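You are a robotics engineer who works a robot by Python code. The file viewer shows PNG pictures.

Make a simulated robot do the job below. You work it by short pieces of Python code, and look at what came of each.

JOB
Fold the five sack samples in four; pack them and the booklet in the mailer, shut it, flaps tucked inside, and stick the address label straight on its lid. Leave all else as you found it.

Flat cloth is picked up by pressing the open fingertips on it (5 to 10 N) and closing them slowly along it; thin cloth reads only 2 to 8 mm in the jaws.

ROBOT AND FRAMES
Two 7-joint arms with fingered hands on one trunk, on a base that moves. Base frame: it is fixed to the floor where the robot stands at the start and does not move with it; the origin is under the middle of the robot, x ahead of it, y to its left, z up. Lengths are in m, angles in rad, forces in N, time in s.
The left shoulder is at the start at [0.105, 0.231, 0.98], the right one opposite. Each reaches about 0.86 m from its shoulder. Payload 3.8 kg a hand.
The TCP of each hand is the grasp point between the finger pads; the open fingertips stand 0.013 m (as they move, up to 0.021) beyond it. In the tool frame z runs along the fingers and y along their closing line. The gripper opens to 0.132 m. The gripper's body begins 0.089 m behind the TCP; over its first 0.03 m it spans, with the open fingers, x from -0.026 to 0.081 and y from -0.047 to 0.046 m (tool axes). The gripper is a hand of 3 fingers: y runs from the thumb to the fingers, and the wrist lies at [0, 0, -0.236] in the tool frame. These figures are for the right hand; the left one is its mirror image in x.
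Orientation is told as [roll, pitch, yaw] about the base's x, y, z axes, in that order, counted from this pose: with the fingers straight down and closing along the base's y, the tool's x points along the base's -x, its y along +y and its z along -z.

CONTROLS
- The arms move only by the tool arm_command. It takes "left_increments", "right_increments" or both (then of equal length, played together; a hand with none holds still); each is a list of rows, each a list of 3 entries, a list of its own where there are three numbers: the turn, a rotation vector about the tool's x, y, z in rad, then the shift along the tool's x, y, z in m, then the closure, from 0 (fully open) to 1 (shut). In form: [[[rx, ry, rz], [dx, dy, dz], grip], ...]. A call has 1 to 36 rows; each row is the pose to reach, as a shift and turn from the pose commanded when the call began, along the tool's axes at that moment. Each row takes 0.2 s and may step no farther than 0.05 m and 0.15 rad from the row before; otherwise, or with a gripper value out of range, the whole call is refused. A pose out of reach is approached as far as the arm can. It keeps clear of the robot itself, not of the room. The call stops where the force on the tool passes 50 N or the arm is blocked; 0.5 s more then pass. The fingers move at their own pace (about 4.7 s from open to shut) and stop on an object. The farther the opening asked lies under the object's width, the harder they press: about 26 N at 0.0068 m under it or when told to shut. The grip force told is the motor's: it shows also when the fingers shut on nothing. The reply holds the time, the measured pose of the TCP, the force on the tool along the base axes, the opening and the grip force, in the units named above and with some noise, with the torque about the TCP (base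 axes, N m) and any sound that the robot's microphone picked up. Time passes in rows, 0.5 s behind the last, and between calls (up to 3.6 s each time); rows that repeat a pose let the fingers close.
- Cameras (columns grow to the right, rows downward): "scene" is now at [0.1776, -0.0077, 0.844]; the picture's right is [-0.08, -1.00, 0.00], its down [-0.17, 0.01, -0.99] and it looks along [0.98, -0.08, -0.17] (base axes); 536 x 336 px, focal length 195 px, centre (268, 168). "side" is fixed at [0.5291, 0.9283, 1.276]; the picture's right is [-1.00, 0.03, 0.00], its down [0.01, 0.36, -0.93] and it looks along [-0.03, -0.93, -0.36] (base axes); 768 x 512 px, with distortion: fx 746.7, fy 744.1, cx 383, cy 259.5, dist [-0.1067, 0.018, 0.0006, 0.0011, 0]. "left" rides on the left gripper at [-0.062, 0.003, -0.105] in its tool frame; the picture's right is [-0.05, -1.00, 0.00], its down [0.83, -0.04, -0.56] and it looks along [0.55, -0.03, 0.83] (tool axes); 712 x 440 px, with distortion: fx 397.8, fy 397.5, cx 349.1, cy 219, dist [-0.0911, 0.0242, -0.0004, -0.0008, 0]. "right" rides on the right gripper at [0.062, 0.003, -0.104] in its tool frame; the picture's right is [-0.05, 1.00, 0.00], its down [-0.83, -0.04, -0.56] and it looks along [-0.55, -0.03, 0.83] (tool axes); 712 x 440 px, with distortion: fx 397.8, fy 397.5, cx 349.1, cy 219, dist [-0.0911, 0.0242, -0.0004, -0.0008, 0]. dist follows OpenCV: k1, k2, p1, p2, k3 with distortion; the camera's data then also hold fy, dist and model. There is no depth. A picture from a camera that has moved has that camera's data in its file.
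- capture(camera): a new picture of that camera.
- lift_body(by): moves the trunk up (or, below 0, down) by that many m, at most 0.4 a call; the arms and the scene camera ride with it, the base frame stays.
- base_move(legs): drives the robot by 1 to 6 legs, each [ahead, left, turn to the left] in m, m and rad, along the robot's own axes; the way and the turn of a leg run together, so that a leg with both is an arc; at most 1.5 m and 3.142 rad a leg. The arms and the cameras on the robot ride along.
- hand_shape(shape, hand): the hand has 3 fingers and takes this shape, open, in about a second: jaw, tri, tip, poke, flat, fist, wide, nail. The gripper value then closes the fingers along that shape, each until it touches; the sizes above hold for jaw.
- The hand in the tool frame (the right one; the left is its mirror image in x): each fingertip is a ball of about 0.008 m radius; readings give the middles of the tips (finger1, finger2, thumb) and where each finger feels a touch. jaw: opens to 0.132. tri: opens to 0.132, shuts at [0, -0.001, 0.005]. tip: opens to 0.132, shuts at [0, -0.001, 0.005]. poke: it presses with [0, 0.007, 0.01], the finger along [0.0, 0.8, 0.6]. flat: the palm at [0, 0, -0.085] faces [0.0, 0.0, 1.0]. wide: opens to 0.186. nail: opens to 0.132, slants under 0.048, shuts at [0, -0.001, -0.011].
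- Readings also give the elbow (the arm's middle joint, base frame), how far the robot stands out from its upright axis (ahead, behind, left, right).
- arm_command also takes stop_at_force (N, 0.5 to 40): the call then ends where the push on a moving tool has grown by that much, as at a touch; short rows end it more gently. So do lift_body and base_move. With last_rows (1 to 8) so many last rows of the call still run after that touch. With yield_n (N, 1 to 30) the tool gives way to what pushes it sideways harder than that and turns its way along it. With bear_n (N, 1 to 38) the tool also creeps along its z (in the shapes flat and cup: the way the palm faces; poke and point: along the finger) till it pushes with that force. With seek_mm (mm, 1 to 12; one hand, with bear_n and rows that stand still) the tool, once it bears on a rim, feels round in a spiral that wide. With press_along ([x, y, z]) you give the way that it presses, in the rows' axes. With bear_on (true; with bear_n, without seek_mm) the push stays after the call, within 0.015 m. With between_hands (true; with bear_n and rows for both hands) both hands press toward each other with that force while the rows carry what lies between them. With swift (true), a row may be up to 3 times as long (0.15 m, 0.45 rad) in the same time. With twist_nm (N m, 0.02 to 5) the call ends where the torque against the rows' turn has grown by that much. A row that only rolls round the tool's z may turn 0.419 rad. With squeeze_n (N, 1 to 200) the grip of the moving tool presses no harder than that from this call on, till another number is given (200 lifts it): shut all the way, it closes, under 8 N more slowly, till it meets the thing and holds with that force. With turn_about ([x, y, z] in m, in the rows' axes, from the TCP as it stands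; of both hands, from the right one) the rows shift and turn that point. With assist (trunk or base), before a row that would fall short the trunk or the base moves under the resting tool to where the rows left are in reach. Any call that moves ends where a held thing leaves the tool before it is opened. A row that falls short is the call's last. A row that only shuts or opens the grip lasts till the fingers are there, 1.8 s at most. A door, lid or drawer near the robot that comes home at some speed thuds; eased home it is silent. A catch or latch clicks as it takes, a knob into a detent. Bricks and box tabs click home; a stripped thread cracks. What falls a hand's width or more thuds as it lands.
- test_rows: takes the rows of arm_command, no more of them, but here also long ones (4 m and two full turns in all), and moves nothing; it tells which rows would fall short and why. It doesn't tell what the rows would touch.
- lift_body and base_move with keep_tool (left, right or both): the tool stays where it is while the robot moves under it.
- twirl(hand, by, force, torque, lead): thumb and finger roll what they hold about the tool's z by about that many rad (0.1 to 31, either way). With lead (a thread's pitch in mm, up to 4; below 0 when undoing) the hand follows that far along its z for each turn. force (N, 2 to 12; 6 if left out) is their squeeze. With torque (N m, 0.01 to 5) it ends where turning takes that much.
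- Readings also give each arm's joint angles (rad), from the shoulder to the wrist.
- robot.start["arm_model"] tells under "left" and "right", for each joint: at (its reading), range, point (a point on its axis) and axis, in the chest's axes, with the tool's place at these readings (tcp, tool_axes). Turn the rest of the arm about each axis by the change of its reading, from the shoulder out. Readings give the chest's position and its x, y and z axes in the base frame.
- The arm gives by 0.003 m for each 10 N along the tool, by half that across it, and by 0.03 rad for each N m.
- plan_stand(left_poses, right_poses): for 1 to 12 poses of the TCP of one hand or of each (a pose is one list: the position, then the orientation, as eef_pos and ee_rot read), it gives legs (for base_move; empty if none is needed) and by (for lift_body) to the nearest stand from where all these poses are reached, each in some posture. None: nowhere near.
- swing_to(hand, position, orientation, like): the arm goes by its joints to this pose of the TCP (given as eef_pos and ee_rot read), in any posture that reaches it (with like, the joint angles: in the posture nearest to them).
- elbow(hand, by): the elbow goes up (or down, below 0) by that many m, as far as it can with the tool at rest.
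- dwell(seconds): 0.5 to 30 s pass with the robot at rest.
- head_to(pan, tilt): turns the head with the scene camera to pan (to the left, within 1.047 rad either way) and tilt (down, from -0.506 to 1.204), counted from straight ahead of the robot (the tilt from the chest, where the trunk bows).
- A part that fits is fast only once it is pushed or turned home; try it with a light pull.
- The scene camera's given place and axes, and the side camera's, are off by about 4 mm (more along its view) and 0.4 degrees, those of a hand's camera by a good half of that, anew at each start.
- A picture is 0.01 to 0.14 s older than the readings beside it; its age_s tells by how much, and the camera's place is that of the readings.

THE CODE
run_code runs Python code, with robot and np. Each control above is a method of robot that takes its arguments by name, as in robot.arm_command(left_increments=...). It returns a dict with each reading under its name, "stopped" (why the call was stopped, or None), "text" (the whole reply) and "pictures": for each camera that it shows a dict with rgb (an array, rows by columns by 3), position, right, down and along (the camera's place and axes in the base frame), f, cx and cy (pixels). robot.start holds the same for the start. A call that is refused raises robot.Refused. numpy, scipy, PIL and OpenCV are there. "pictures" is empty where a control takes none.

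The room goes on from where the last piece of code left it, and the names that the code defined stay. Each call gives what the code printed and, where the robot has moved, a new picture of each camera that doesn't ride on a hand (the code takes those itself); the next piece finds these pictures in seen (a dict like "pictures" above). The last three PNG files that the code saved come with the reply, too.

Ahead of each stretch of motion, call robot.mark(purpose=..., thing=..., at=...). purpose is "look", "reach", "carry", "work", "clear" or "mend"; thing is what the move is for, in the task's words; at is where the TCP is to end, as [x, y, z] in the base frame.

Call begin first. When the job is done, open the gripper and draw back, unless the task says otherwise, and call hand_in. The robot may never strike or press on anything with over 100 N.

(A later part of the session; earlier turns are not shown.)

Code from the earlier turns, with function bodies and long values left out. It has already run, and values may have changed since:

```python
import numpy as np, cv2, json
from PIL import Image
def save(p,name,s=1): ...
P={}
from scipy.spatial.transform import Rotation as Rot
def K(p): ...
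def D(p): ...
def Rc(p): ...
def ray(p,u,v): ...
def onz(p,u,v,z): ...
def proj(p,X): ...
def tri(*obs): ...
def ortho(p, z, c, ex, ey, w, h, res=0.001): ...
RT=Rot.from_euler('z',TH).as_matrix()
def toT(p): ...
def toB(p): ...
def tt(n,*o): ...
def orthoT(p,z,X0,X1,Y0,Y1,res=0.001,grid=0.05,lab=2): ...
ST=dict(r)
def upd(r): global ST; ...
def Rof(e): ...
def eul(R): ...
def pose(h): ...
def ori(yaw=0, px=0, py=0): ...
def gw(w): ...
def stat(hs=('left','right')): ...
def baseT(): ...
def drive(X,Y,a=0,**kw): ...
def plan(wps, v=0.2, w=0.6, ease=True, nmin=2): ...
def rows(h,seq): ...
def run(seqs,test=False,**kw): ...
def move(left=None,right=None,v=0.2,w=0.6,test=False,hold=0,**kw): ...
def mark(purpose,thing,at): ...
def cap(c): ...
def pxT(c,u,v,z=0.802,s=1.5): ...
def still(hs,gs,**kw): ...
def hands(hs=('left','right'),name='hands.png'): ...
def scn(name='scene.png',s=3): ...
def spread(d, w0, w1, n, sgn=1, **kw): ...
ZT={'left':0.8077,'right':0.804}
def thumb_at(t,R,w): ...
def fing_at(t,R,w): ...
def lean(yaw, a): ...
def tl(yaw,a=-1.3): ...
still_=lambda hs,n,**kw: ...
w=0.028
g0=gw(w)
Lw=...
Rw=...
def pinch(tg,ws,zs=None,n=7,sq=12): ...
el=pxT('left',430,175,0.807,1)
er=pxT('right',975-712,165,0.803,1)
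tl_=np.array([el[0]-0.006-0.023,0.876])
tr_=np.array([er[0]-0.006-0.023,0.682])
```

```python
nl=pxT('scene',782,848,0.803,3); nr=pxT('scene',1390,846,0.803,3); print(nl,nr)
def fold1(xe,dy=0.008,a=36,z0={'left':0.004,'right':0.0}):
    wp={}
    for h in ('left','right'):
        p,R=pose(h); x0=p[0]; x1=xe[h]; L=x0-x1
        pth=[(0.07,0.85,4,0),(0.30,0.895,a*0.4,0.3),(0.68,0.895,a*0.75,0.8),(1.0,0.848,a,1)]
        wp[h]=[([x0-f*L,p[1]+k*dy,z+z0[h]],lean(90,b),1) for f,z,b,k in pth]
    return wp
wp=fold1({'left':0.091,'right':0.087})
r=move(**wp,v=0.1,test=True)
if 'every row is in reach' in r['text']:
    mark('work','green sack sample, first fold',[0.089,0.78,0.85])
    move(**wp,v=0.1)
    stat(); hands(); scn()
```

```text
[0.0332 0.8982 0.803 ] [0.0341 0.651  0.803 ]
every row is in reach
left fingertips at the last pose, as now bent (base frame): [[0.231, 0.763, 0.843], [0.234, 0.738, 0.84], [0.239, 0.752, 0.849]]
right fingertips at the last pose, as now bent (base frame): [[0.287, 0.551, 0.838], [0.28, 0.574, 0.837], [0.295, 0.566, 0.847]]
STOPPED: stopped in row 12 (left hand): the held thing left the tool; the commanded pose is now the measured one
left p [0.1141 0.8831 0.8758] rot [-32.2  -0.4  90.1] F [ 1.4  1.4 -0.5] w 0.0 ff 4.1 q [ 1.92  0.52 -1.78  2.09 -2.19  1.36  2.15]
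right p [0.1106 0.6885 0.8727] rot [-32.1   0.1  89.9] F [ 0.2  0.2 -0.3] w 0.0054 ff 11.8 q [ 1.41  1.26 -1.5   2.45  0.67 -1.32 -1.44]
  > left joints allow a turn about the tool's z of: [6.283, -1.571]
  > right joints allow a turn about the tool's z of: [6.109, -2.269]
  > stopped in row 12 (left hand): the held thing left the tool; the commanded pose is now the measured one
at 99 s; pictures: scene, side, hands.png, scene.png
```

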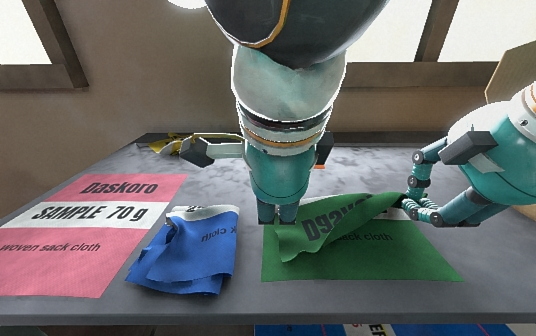

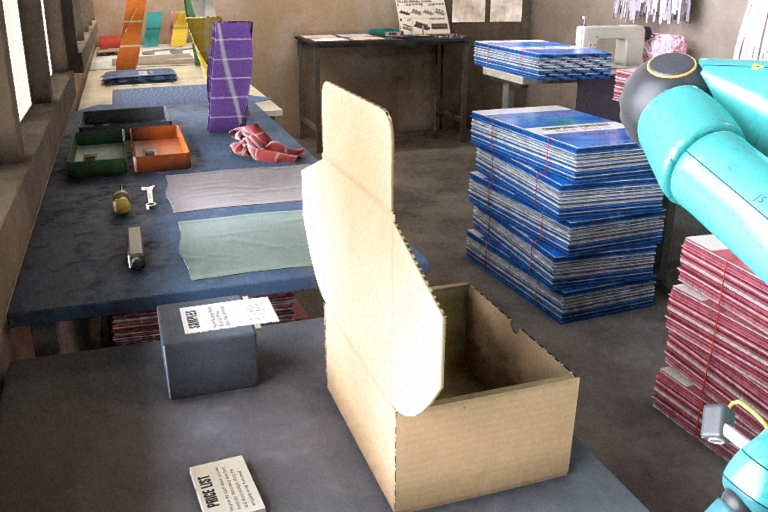

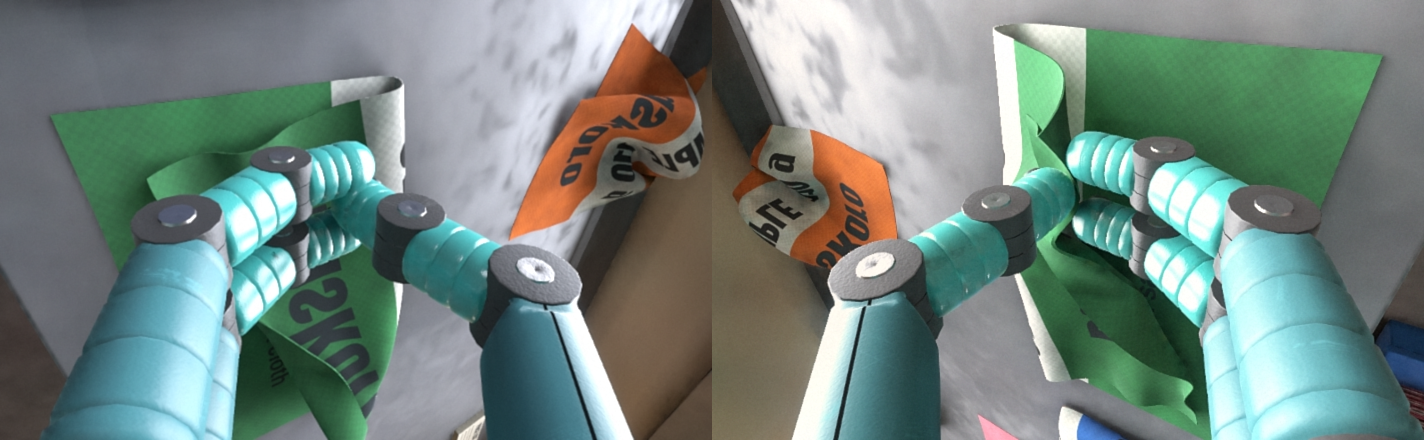

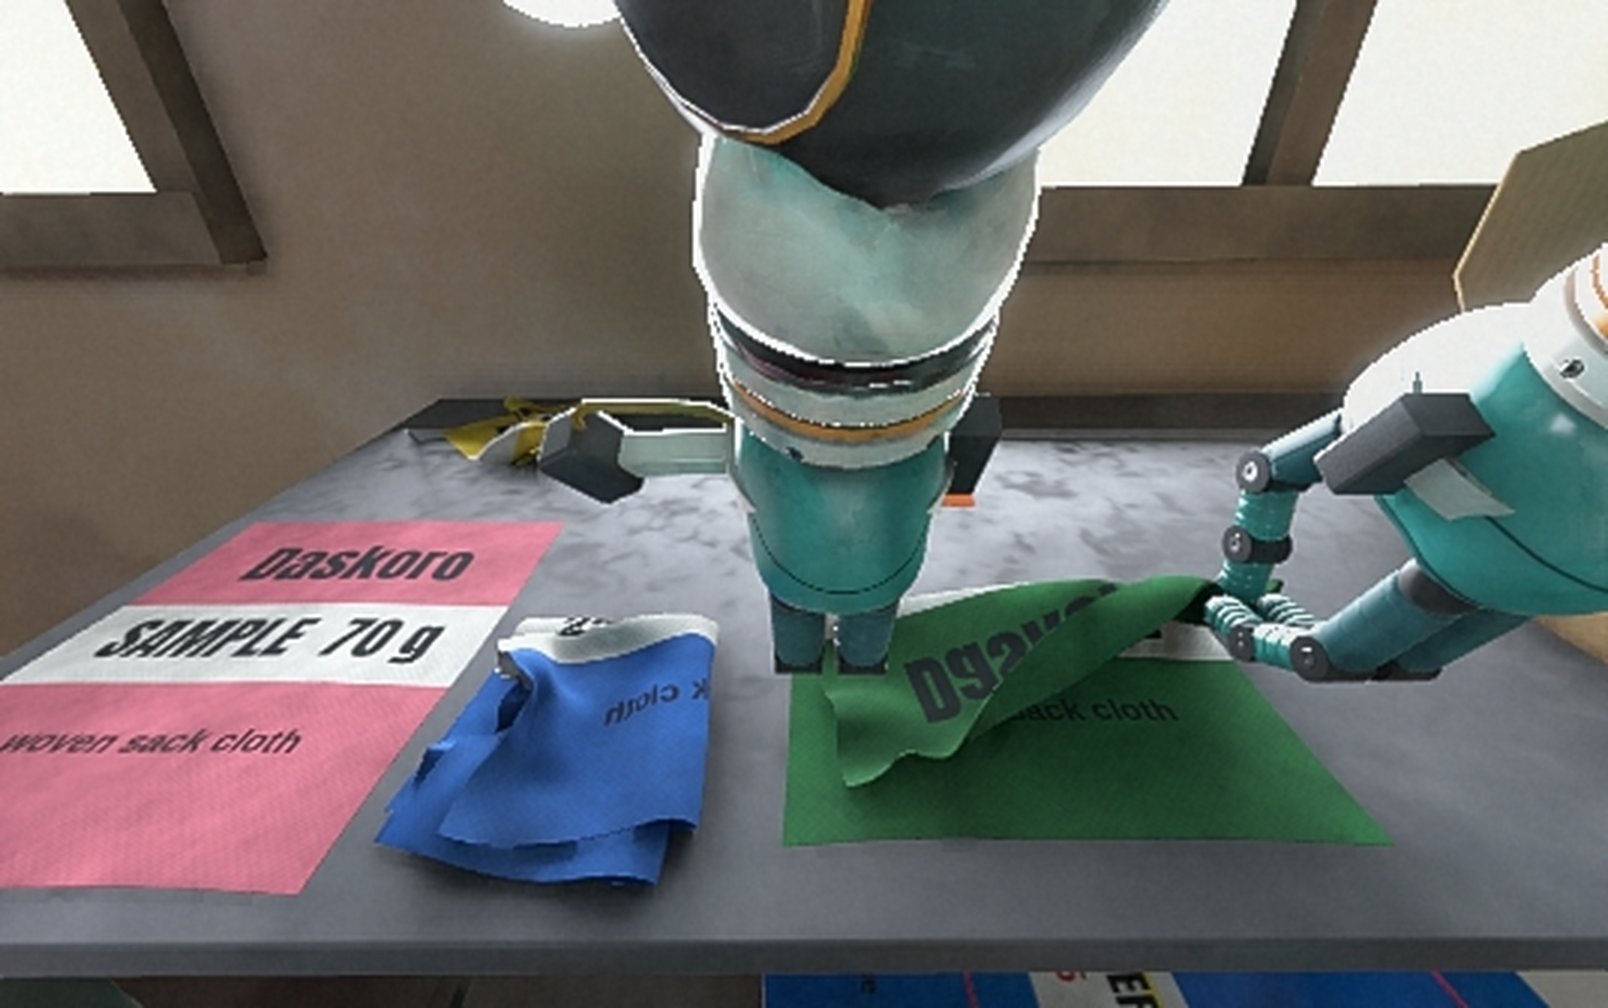

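```python
mark('work','green sack sample, first fold',[0.085,0.692,0.845])
Ra=lean(90,34)
move(right=[([0.095,0.691,0.857],Ra,1),([0.085,0.692,0.843],Ra,1)],v=0.06)
hands(name='h0.png')
g1=gw(0.035)
p,R=pose('right')
mark('clear','green sack sample',[0.06,0.66,0.9])
run({'right':[(p,R,g1)]*3+[(p+np.array([-0.006,0,0.002])*k,R,g1) for k in range(1,4)]})
move(right=[([0.05,0.688,0.865],lean(90,25),g1),([0.075,0.66,0.91],lean(90,10),g1)],v=0.1)
stat(); hands(); scn()
```

```text
left p [0.1141 0.8834 0.8758] rot [-32.1  -0.4  90.1] F [ 1.2  1.4 -0.4] w 0.0 ff 3.1 q [ 1.92  0.52 -1.78  2.09 -2.19  1.36  2.15]
right p [0.068  0.6923 0.8483] rot [-34.1   0.   90.2] F [ 0.4  0.1 -0.1] w 0.0345 ff 0.0 q [ 0.18  0.01 -0.15  2.51 -0.12 -1.86 -3.01]
  > right hand out of reach, approached as far as the arm can: row 1 (row 1: joint 4, 7 at its end (1 is at the shoulder); short by 0.011 m and 0.052 rad)
  > right joints allow a turn about the tool's z of: [0.175, -0.349]
at 106 s; pictures: scene, side, h0.png, hands.png, scene.png
```

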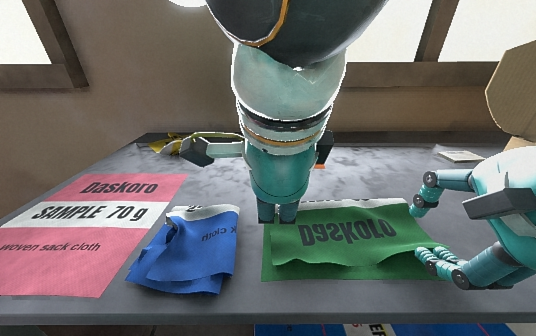

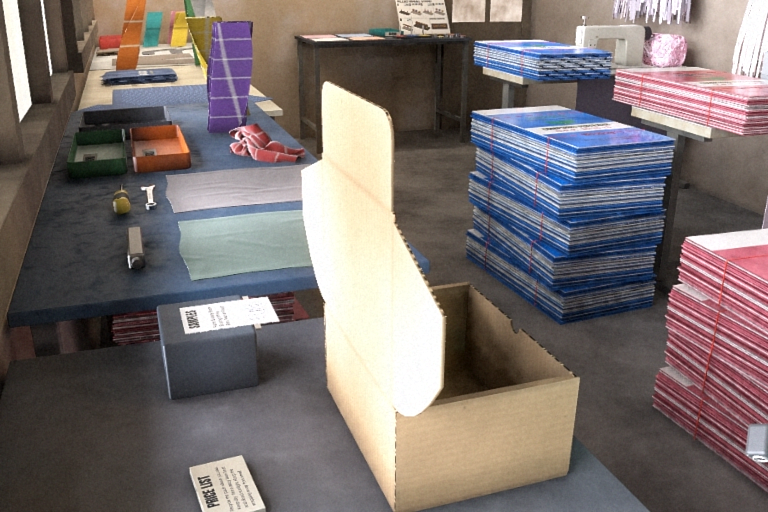

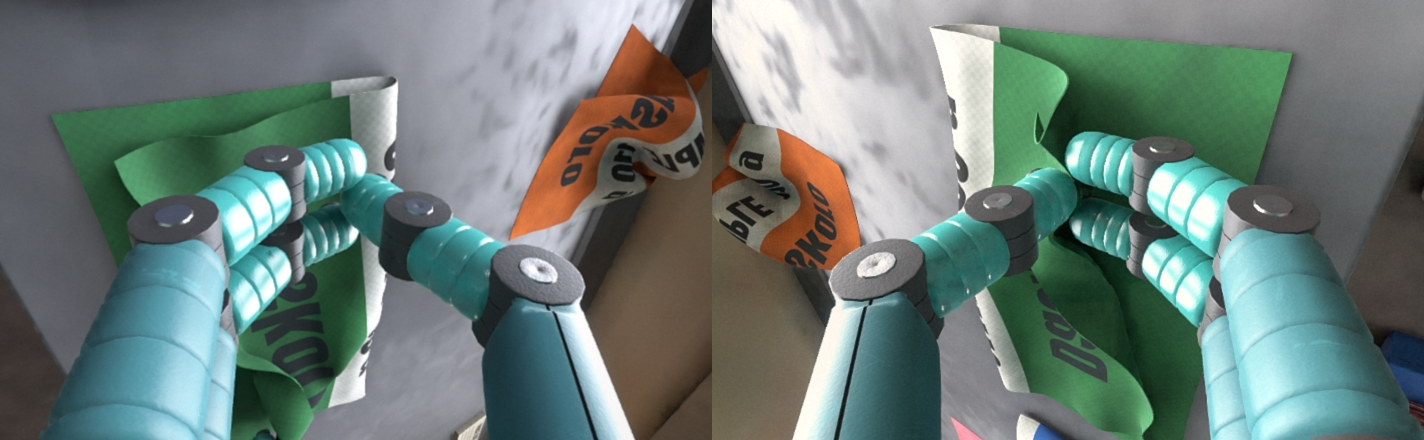

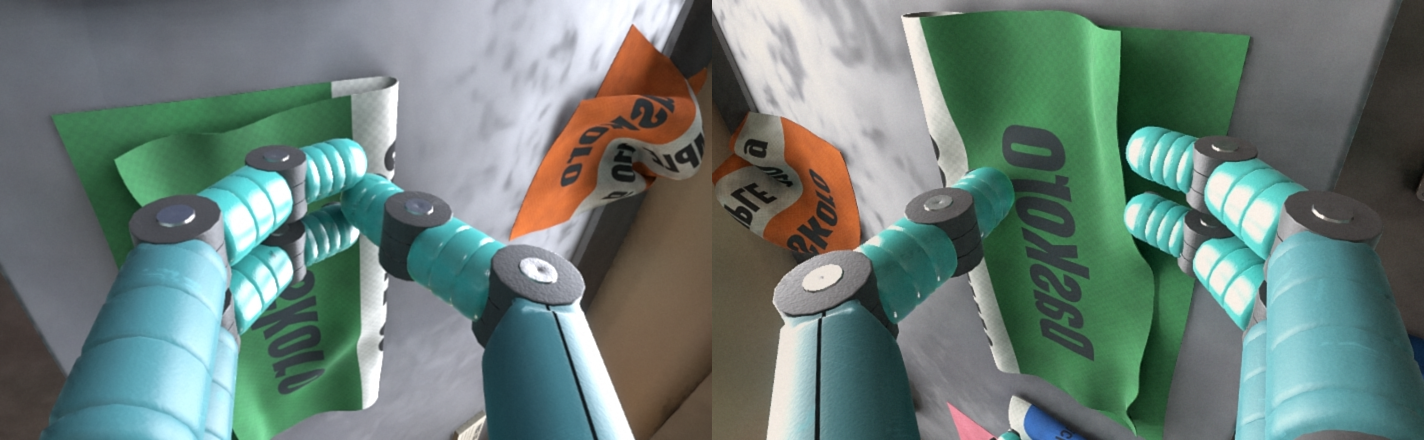

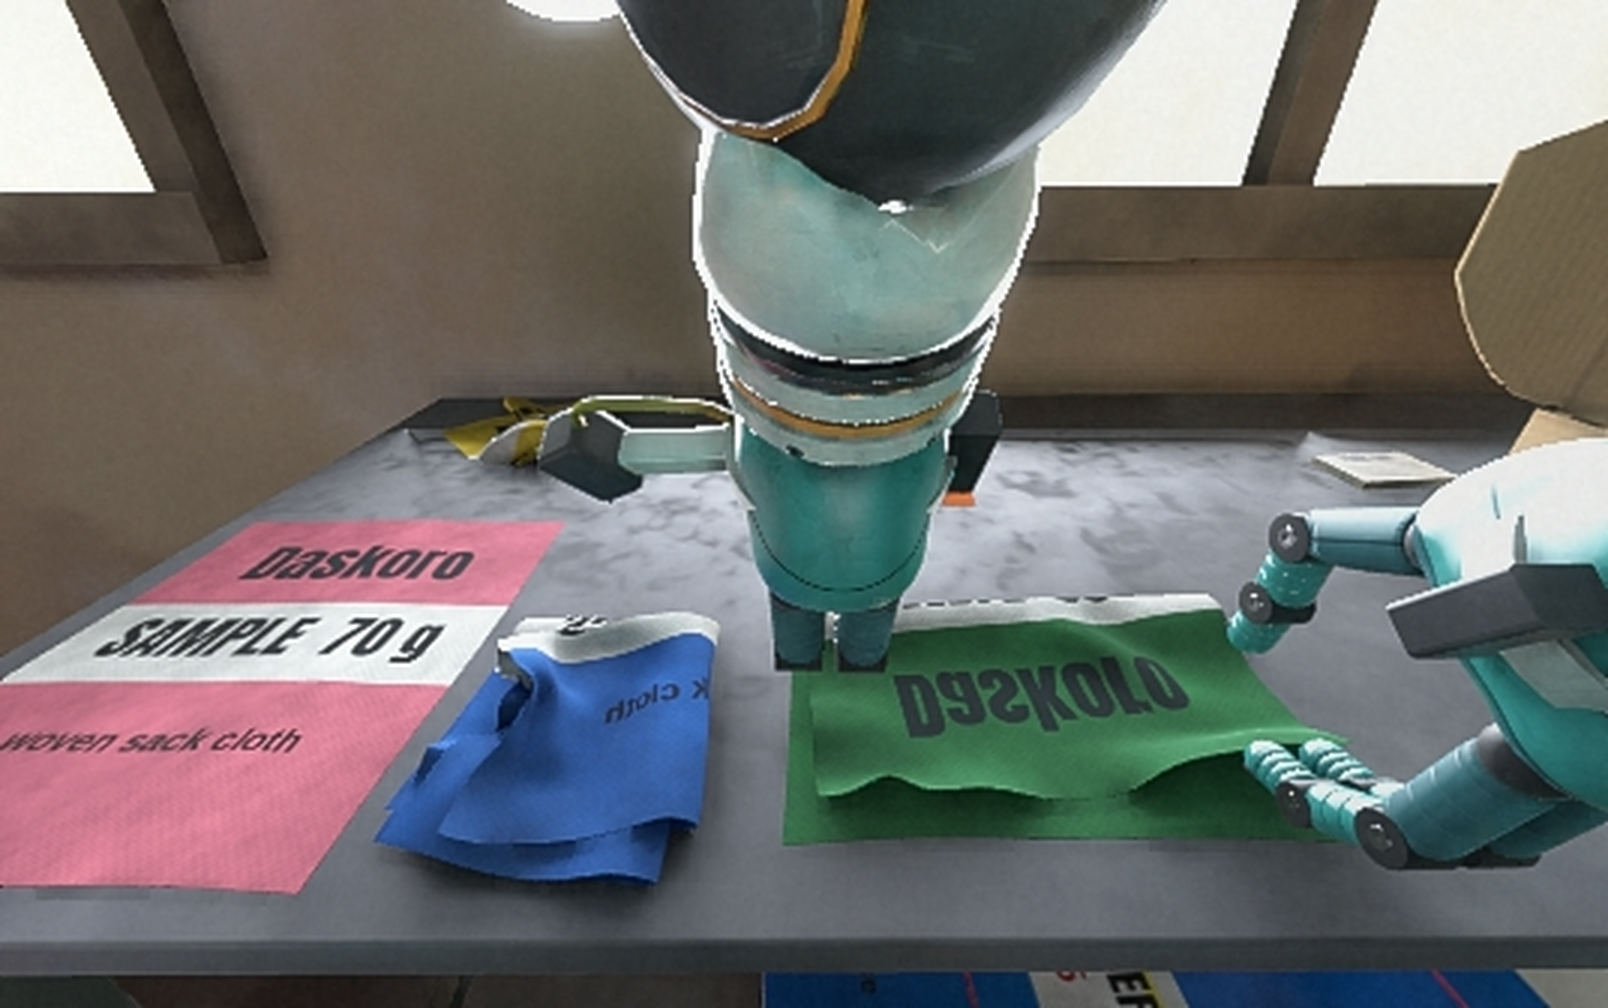

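```python
print(toT(ST['right_elbow']),toT(ST['left_elbow']),ST['trunk travel left (down, up)'],ST['stands out'])
AM=robot.start['arm_model']
def fk(h,q):
    m=AM[h]; Rm=np.eye(3); t=np.zeros(3); pts_=[]
    for i in range(7):
        a=np.array(m['axis'][i]); c=np.array(m['point'][i]); pts_.append(Rm@c+t)
        Ri=Rot.from_rotvec(a/np.linalg.norm(a)*(q[i]-m['at'][i])).as_matrix()
        t=Rm@(c-Ri@c)+t; Rm=Rm@Ri
    return Rm@np.array(m['tcp'])+t, Rm@np.array(m['tool_axes']).T, pts_
def chestT():
    return toT(ST['chest position']), RT.T@np.array(ST['chest axes']).T
c,C=chestT()
for h in ('left','right'):
    p,R,pp=fk(h,ST[h+'_joint angles']); print(c+C@p,pose(h)[0],Rot.from_matrix((C@R).T@pose(h)[1]).magnitude(),[np.round(c+C@x,3) for x in (pp[1],pp[3],pp[5])])
Rw=[([0.072,0.665,0.85],lean(90,32),g1),([0.08,0.635,0.865],lean(88,24),g1),([0.11,0.62,0.91],lean(88,10),g1)]
move(right=Rw,v=0.1,test=True);
```

```text
[-0.2727  0.6505  0.8339] [0.0624 1.134  1.2181] [-0.458, 0.024] [0.44, 0.28, 0.32, 0.3]
[0.115  0.8829 0.8764] [0.1141 0.8834 0.8758] 0.0034393654812400853 [array([-0.259,  1.124,  1.179]), array([0.062, 1.134, 1.219]), array([-0.011,  0.881,  1.076])]
[0.0678 0.6924 0.8478] [0.068  0.6923 0.8483] 0.0024920880086694375 [array([-0.281,  0.647,  1.157]), array([-0.273,  0.65 ,  0.834]), array([-0.064,  0.692,  1.044])]
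every row is in reach
right fingertips at the last pose, as now bent (base frame): [[0.31, 0.486, 0.901], [0.304, 0.509, 0.901], [0.357, 0.511, 0.911]]
at 106 s; pictures: scene, side
```

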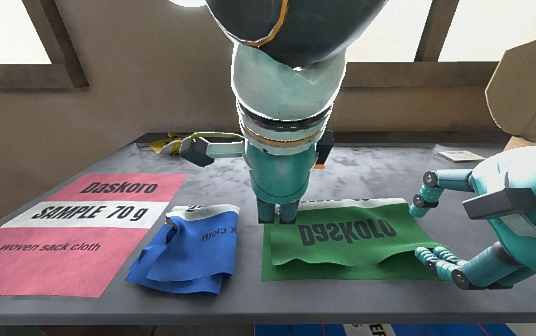

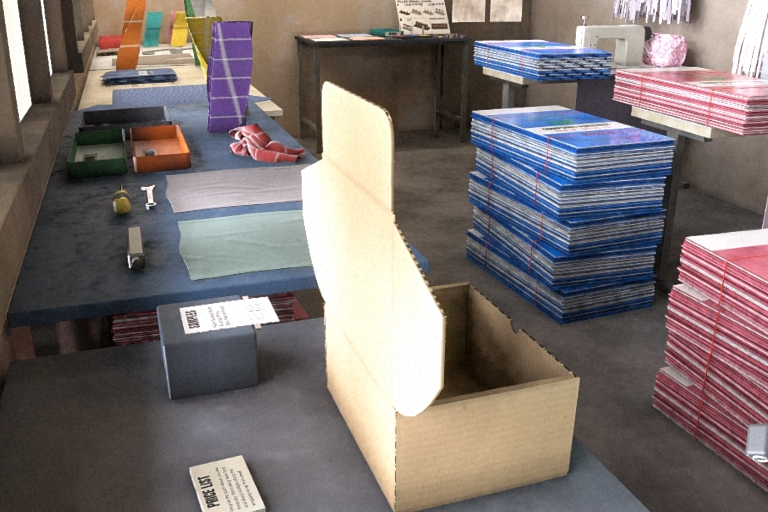

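```python
mark('clear','green sack sample',[0.11,0.62,0.91])
w=0.035
Lw=[([0.114,0.88,0.885],lean(90,25),gw(w)),([0.112,0.87,0.895],lean(80,12),gw(w)),([0.11,0.86,0.90],lean(65,0),gw(w))]
move(right=Rw,left=Lw,v=0.1)
stat(); print(toT(ST['right_elbow'])); hands(); scn()
Image.fromarray(np.hstack([orthoT(P['left'],0.808,-0.0,0.22,0.62,0.93,0.0005,0.025,2),orthoT(P['scene'],0.804,0,0.22,0.62,0.93,0.0005,0.025,2),orthoT(P['right'],0.804,0,0.22,0.62,0.93,0.0005,0.025,2)])).save('o.png')
```

```text
left p [0.1094 0.8589 0.9003] rot [-0.1  0.  64.8] F [ 0.1  0.1 -0.2] w 0.0339 ff 0.0 q [ 1.91  0.55 -1.6   1.69 -1.44  1.26  1.06]
right p [0.1104 0.6196 0.9098] rot [-9.8 -0.1 87.7] F [0.  0.1 0. ] w 0.0345 ff 0.1 q [ 0.74  0.92 -0.25  2.17  1.08 -2.   -2.21]
  > left joints allow a turn about the tool's z of: [4.014, -1.92]
  > right joints allow a turn about the tool's z of: [5.236, -0.873]
[-0.1024  0.4228  0.9991]
at 108 s; pictures: scene, side, hands.png, scene.png, o.png
```

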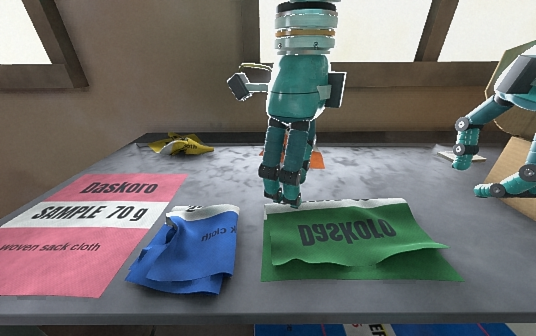

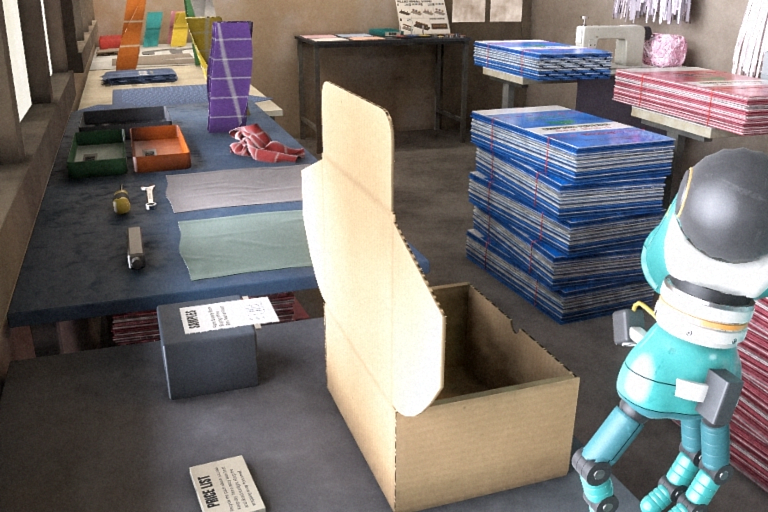

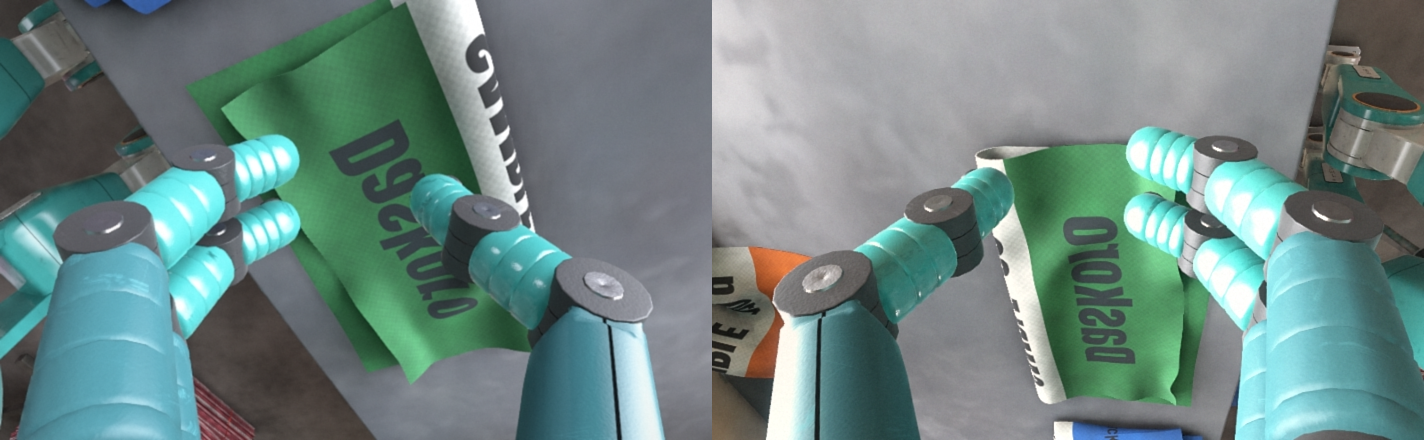

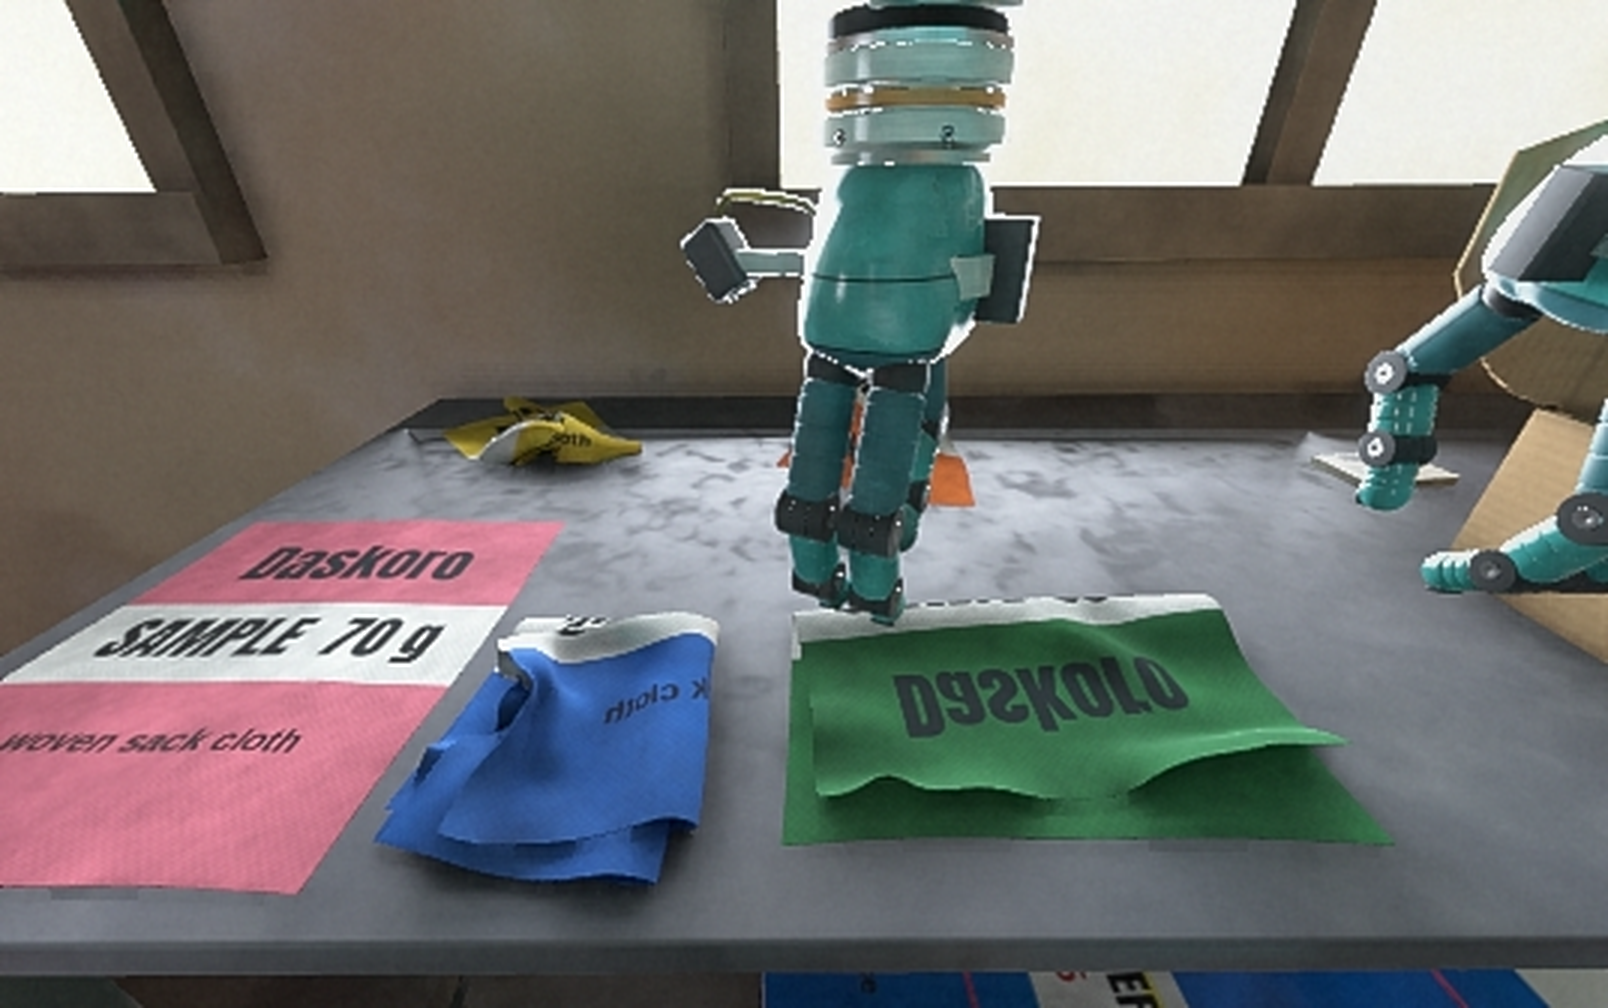

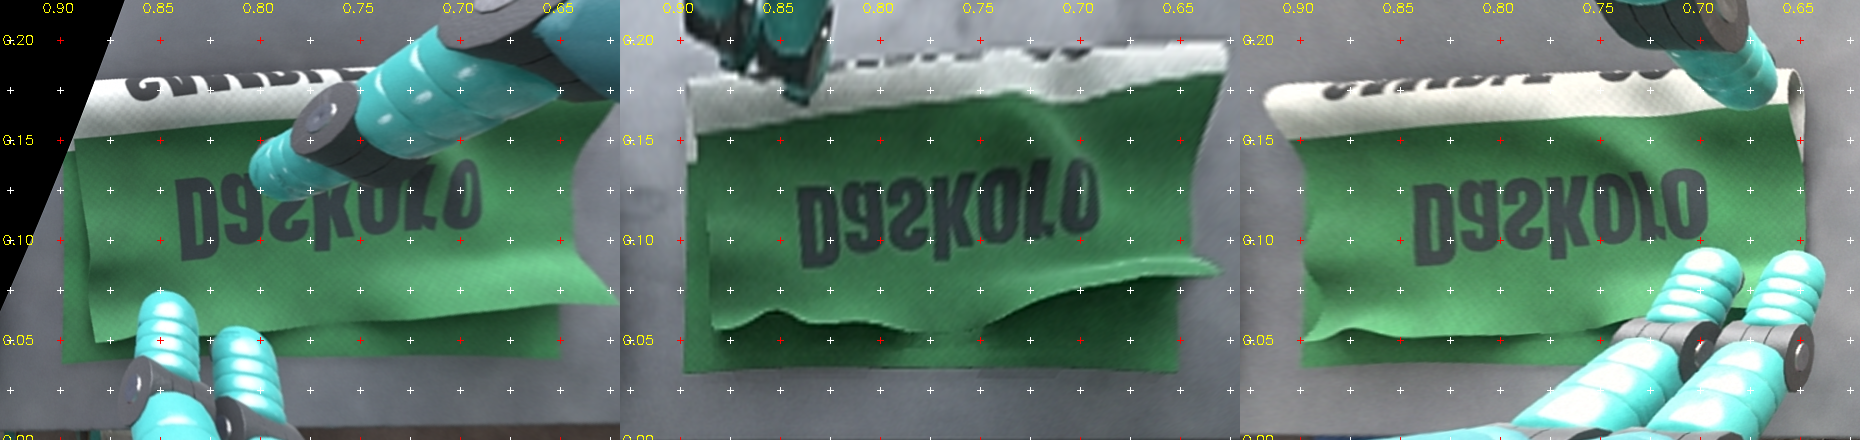

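```python
w=0.036
mark('reach','green sack sample, left end',[0.107,0.867,0.82])
Rw=[([0.108,0.72,0.90],lean(55,4),gw(w)),([0.107,0.85,0.87],tl(5),gw(w)),([0.107,0.867,0.836],tl(0),gw(w))]
Lw=[([0.13,0.98,0.915],lean(75,0),gw(w)),([0.15,1.11,0.92],lean(88,0),gw(w)),([0.15,1.12,0.92],lean(90,0),gw(w))]
r=move(right=Rw,left=Lw,v=0.15,test=True)
if 'every row is in reach' in r['text']:
    move(right=Rw,left=Lw,v=0.15)
    stat(); print(toT(ST['right_elbow'])); hands(); scn()
```

```text
every row is in reach
left fingertips at the last pose, as now bent (base frame): [[0.195, 0.999, 0.915], [0.202, 0.976, 0.915], [0.248, 1.003, 0.916]]
right fingertips at the last pose, as now bent (base frame): [[0.236, 0.76, 0.831], [0.259, 0.767, 0.831], [0.263, 0.714, 0.831]]
left p [0.1498 1.1212 0.9197] rot [ 0.   0.  90.3] F [ 0.2 -0.2 -0.2] w 0.0339 ff 0.0 q [ 1.82  1.24 -1.67  1.9  -1.42  1.25  1.  ]
right p [0.1069 0.8674 0.8357] rot [ 1.4 -0.1  0. ] F [-0.1  0.2  0.3] w 0.0345 ff 0.1 q [ 1.3   0.56 -1.07  1.78  1.19 -1.68 -0.18]
  > left joints allow a turn about the tool's z of: [4.014, -1.92]
  > right joints allow a turn about the tool's z of: [3.316, -2.793]
[0.0273 0.5748 1.044 ]
at 112 s; pictures: scene, side, hands.png, scene.png
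```

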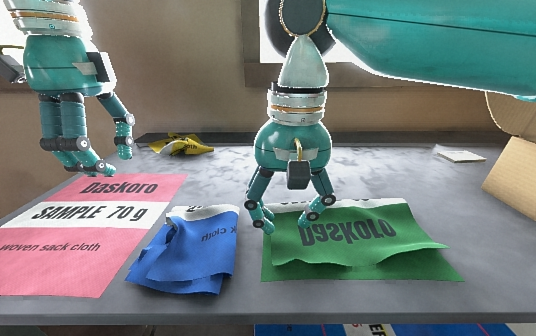

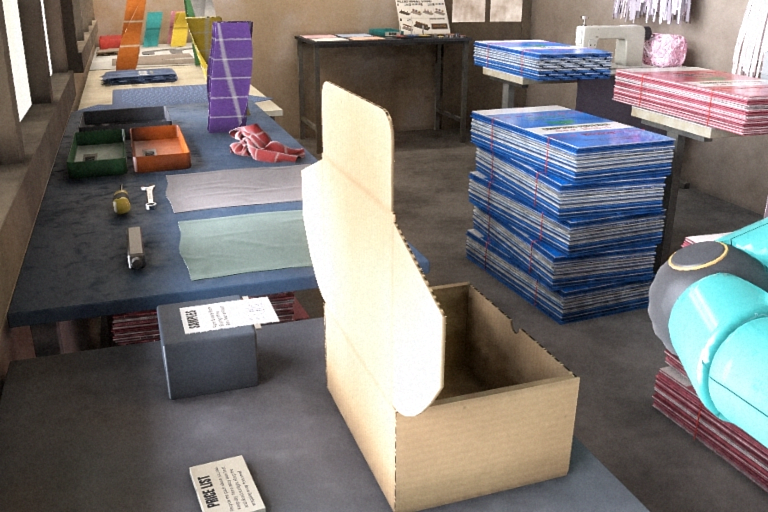

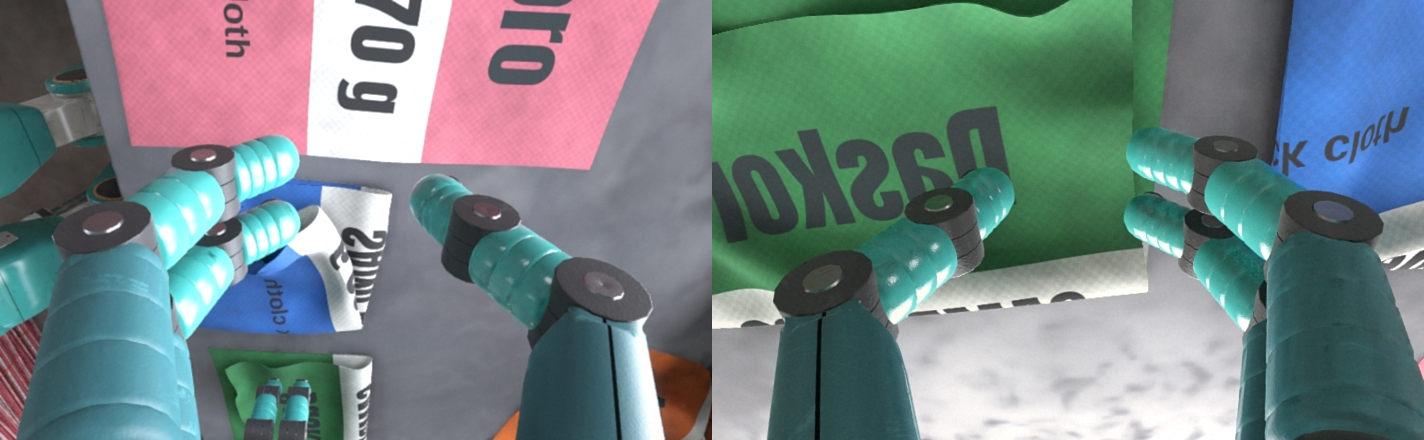

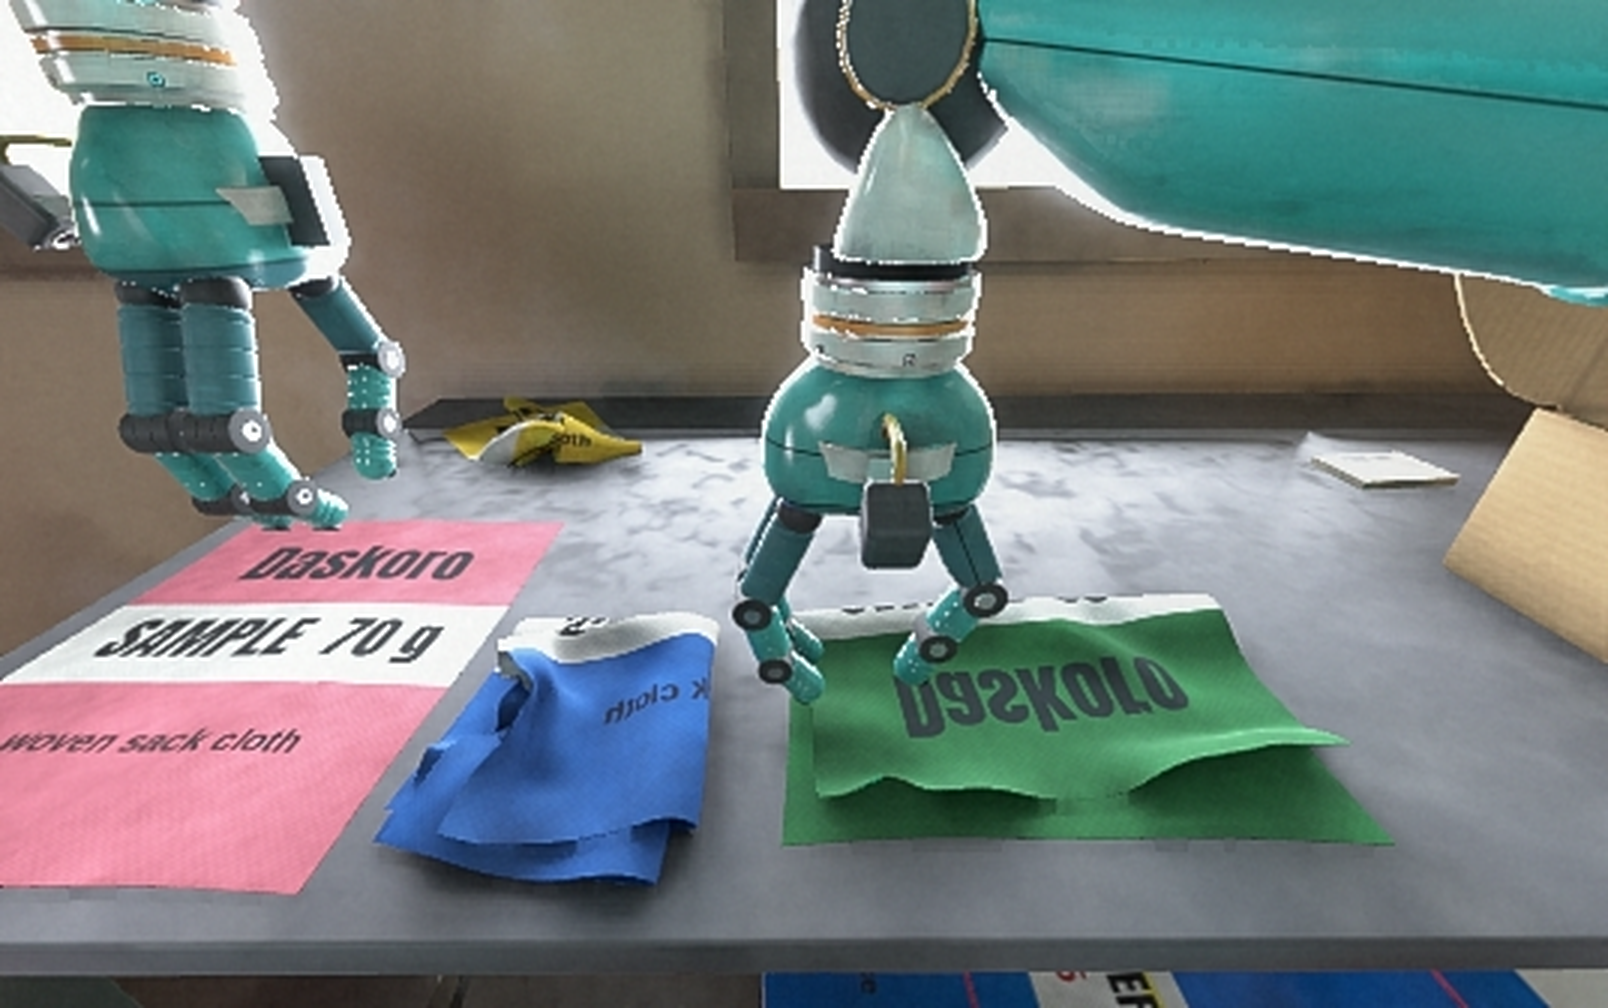

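```python
def predict(h,seq,show=True):
    q=np.array(ST[h+'_joint angles'],float); c,C=chestT(); rg=np.array(AM[h]['range']); out=[]
    for a,b,_ in seq:
        for it in range(30):
            p,R,pp=fk(h,q); p=c+C@p; R=C@R
            e=np.r_[a-p,Rot.from_matrix(b@R.T).as_rotvec()*0.3]
            if np.linalg.norm(e)<1e-4: break
            J=np.zeros((6,7))
            for i in range(7):
                q2=q.copy(); q2[i]+=1e-5; p2,R2,_2=fk(h,q2); J[:,i]=np.r_[c+C@p2-p,Rot.from_matrix(C@R2@R.T).as_rotvec()*0.3]/1e-5
            q=np.clip(q+J.T@np.linalg.solve(J@J.T+1e-4*np.eye(6),e),rg[:,0],rg[:,1])
        out.append((q.copy(),c+C@pp[3],c+C@pp[5],np.linalg.norm(e)))
    if show:
        for o in out[::3]+out[-1:]: print(o[0].round(2),'elb',o[1].round(3),'wr',o[2].round(3),round(o[3],4))
    return out
eb=pxT('right',449,135,0.803,1); et=pxT('right',422,125,0.805,1); print(eb,et,pxT('right',437,240,0.803,1))
tgt=np.array([0.105,eb[1]-0.005-0.0255])
mark('work','green sack sample, pinch',[0.105,tgt[1],0.82])
pinch({'right':(tgt,tl(0))},{'right':w},n=10,sq=16)
hands(); scn()
Image.fromarray(P['left']['rgb'][300:440,180:400]).resize((880,560),Image.BICUBIC).save('z.png')
```

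```text
[0.1017 0.9059 0.803 ] [0.0965 0.8952 0.805 ] [0.1502 0.9048 0.803 ]
right p [0.1045 0.8752 0.8168] rot [ 0.5 -0.1  0.1] F [-0.9 -1.6 12.6] w 0.0357 ff 0.0 q [ 1.28  0.52 -1.1   1.74  1.16 -1.66 -0.18]
  > right joints allow a turn about the tool's z of: [3.316, -2.793]
right p [0.1053 0.8757 0.8144] rot [ 1.2 -0.2  0.1] F [-1.2 -0.7 11.1] w 0.0105 ff 16.3 q [ 1.28  0.52 -1.1   1.74  1.15 -1.65 -0.18]
  > right joints allow a turn about the tool's z of: [3.316, -2.793]
[[0.0122, 0.0083, 0.0021], [-0.0122, 0.0086, 0.0041], [-0.0003, -0.0079, 0.0012]]
at 118 s; pictures: scene, side, hands.png, scene.png, z.png
```

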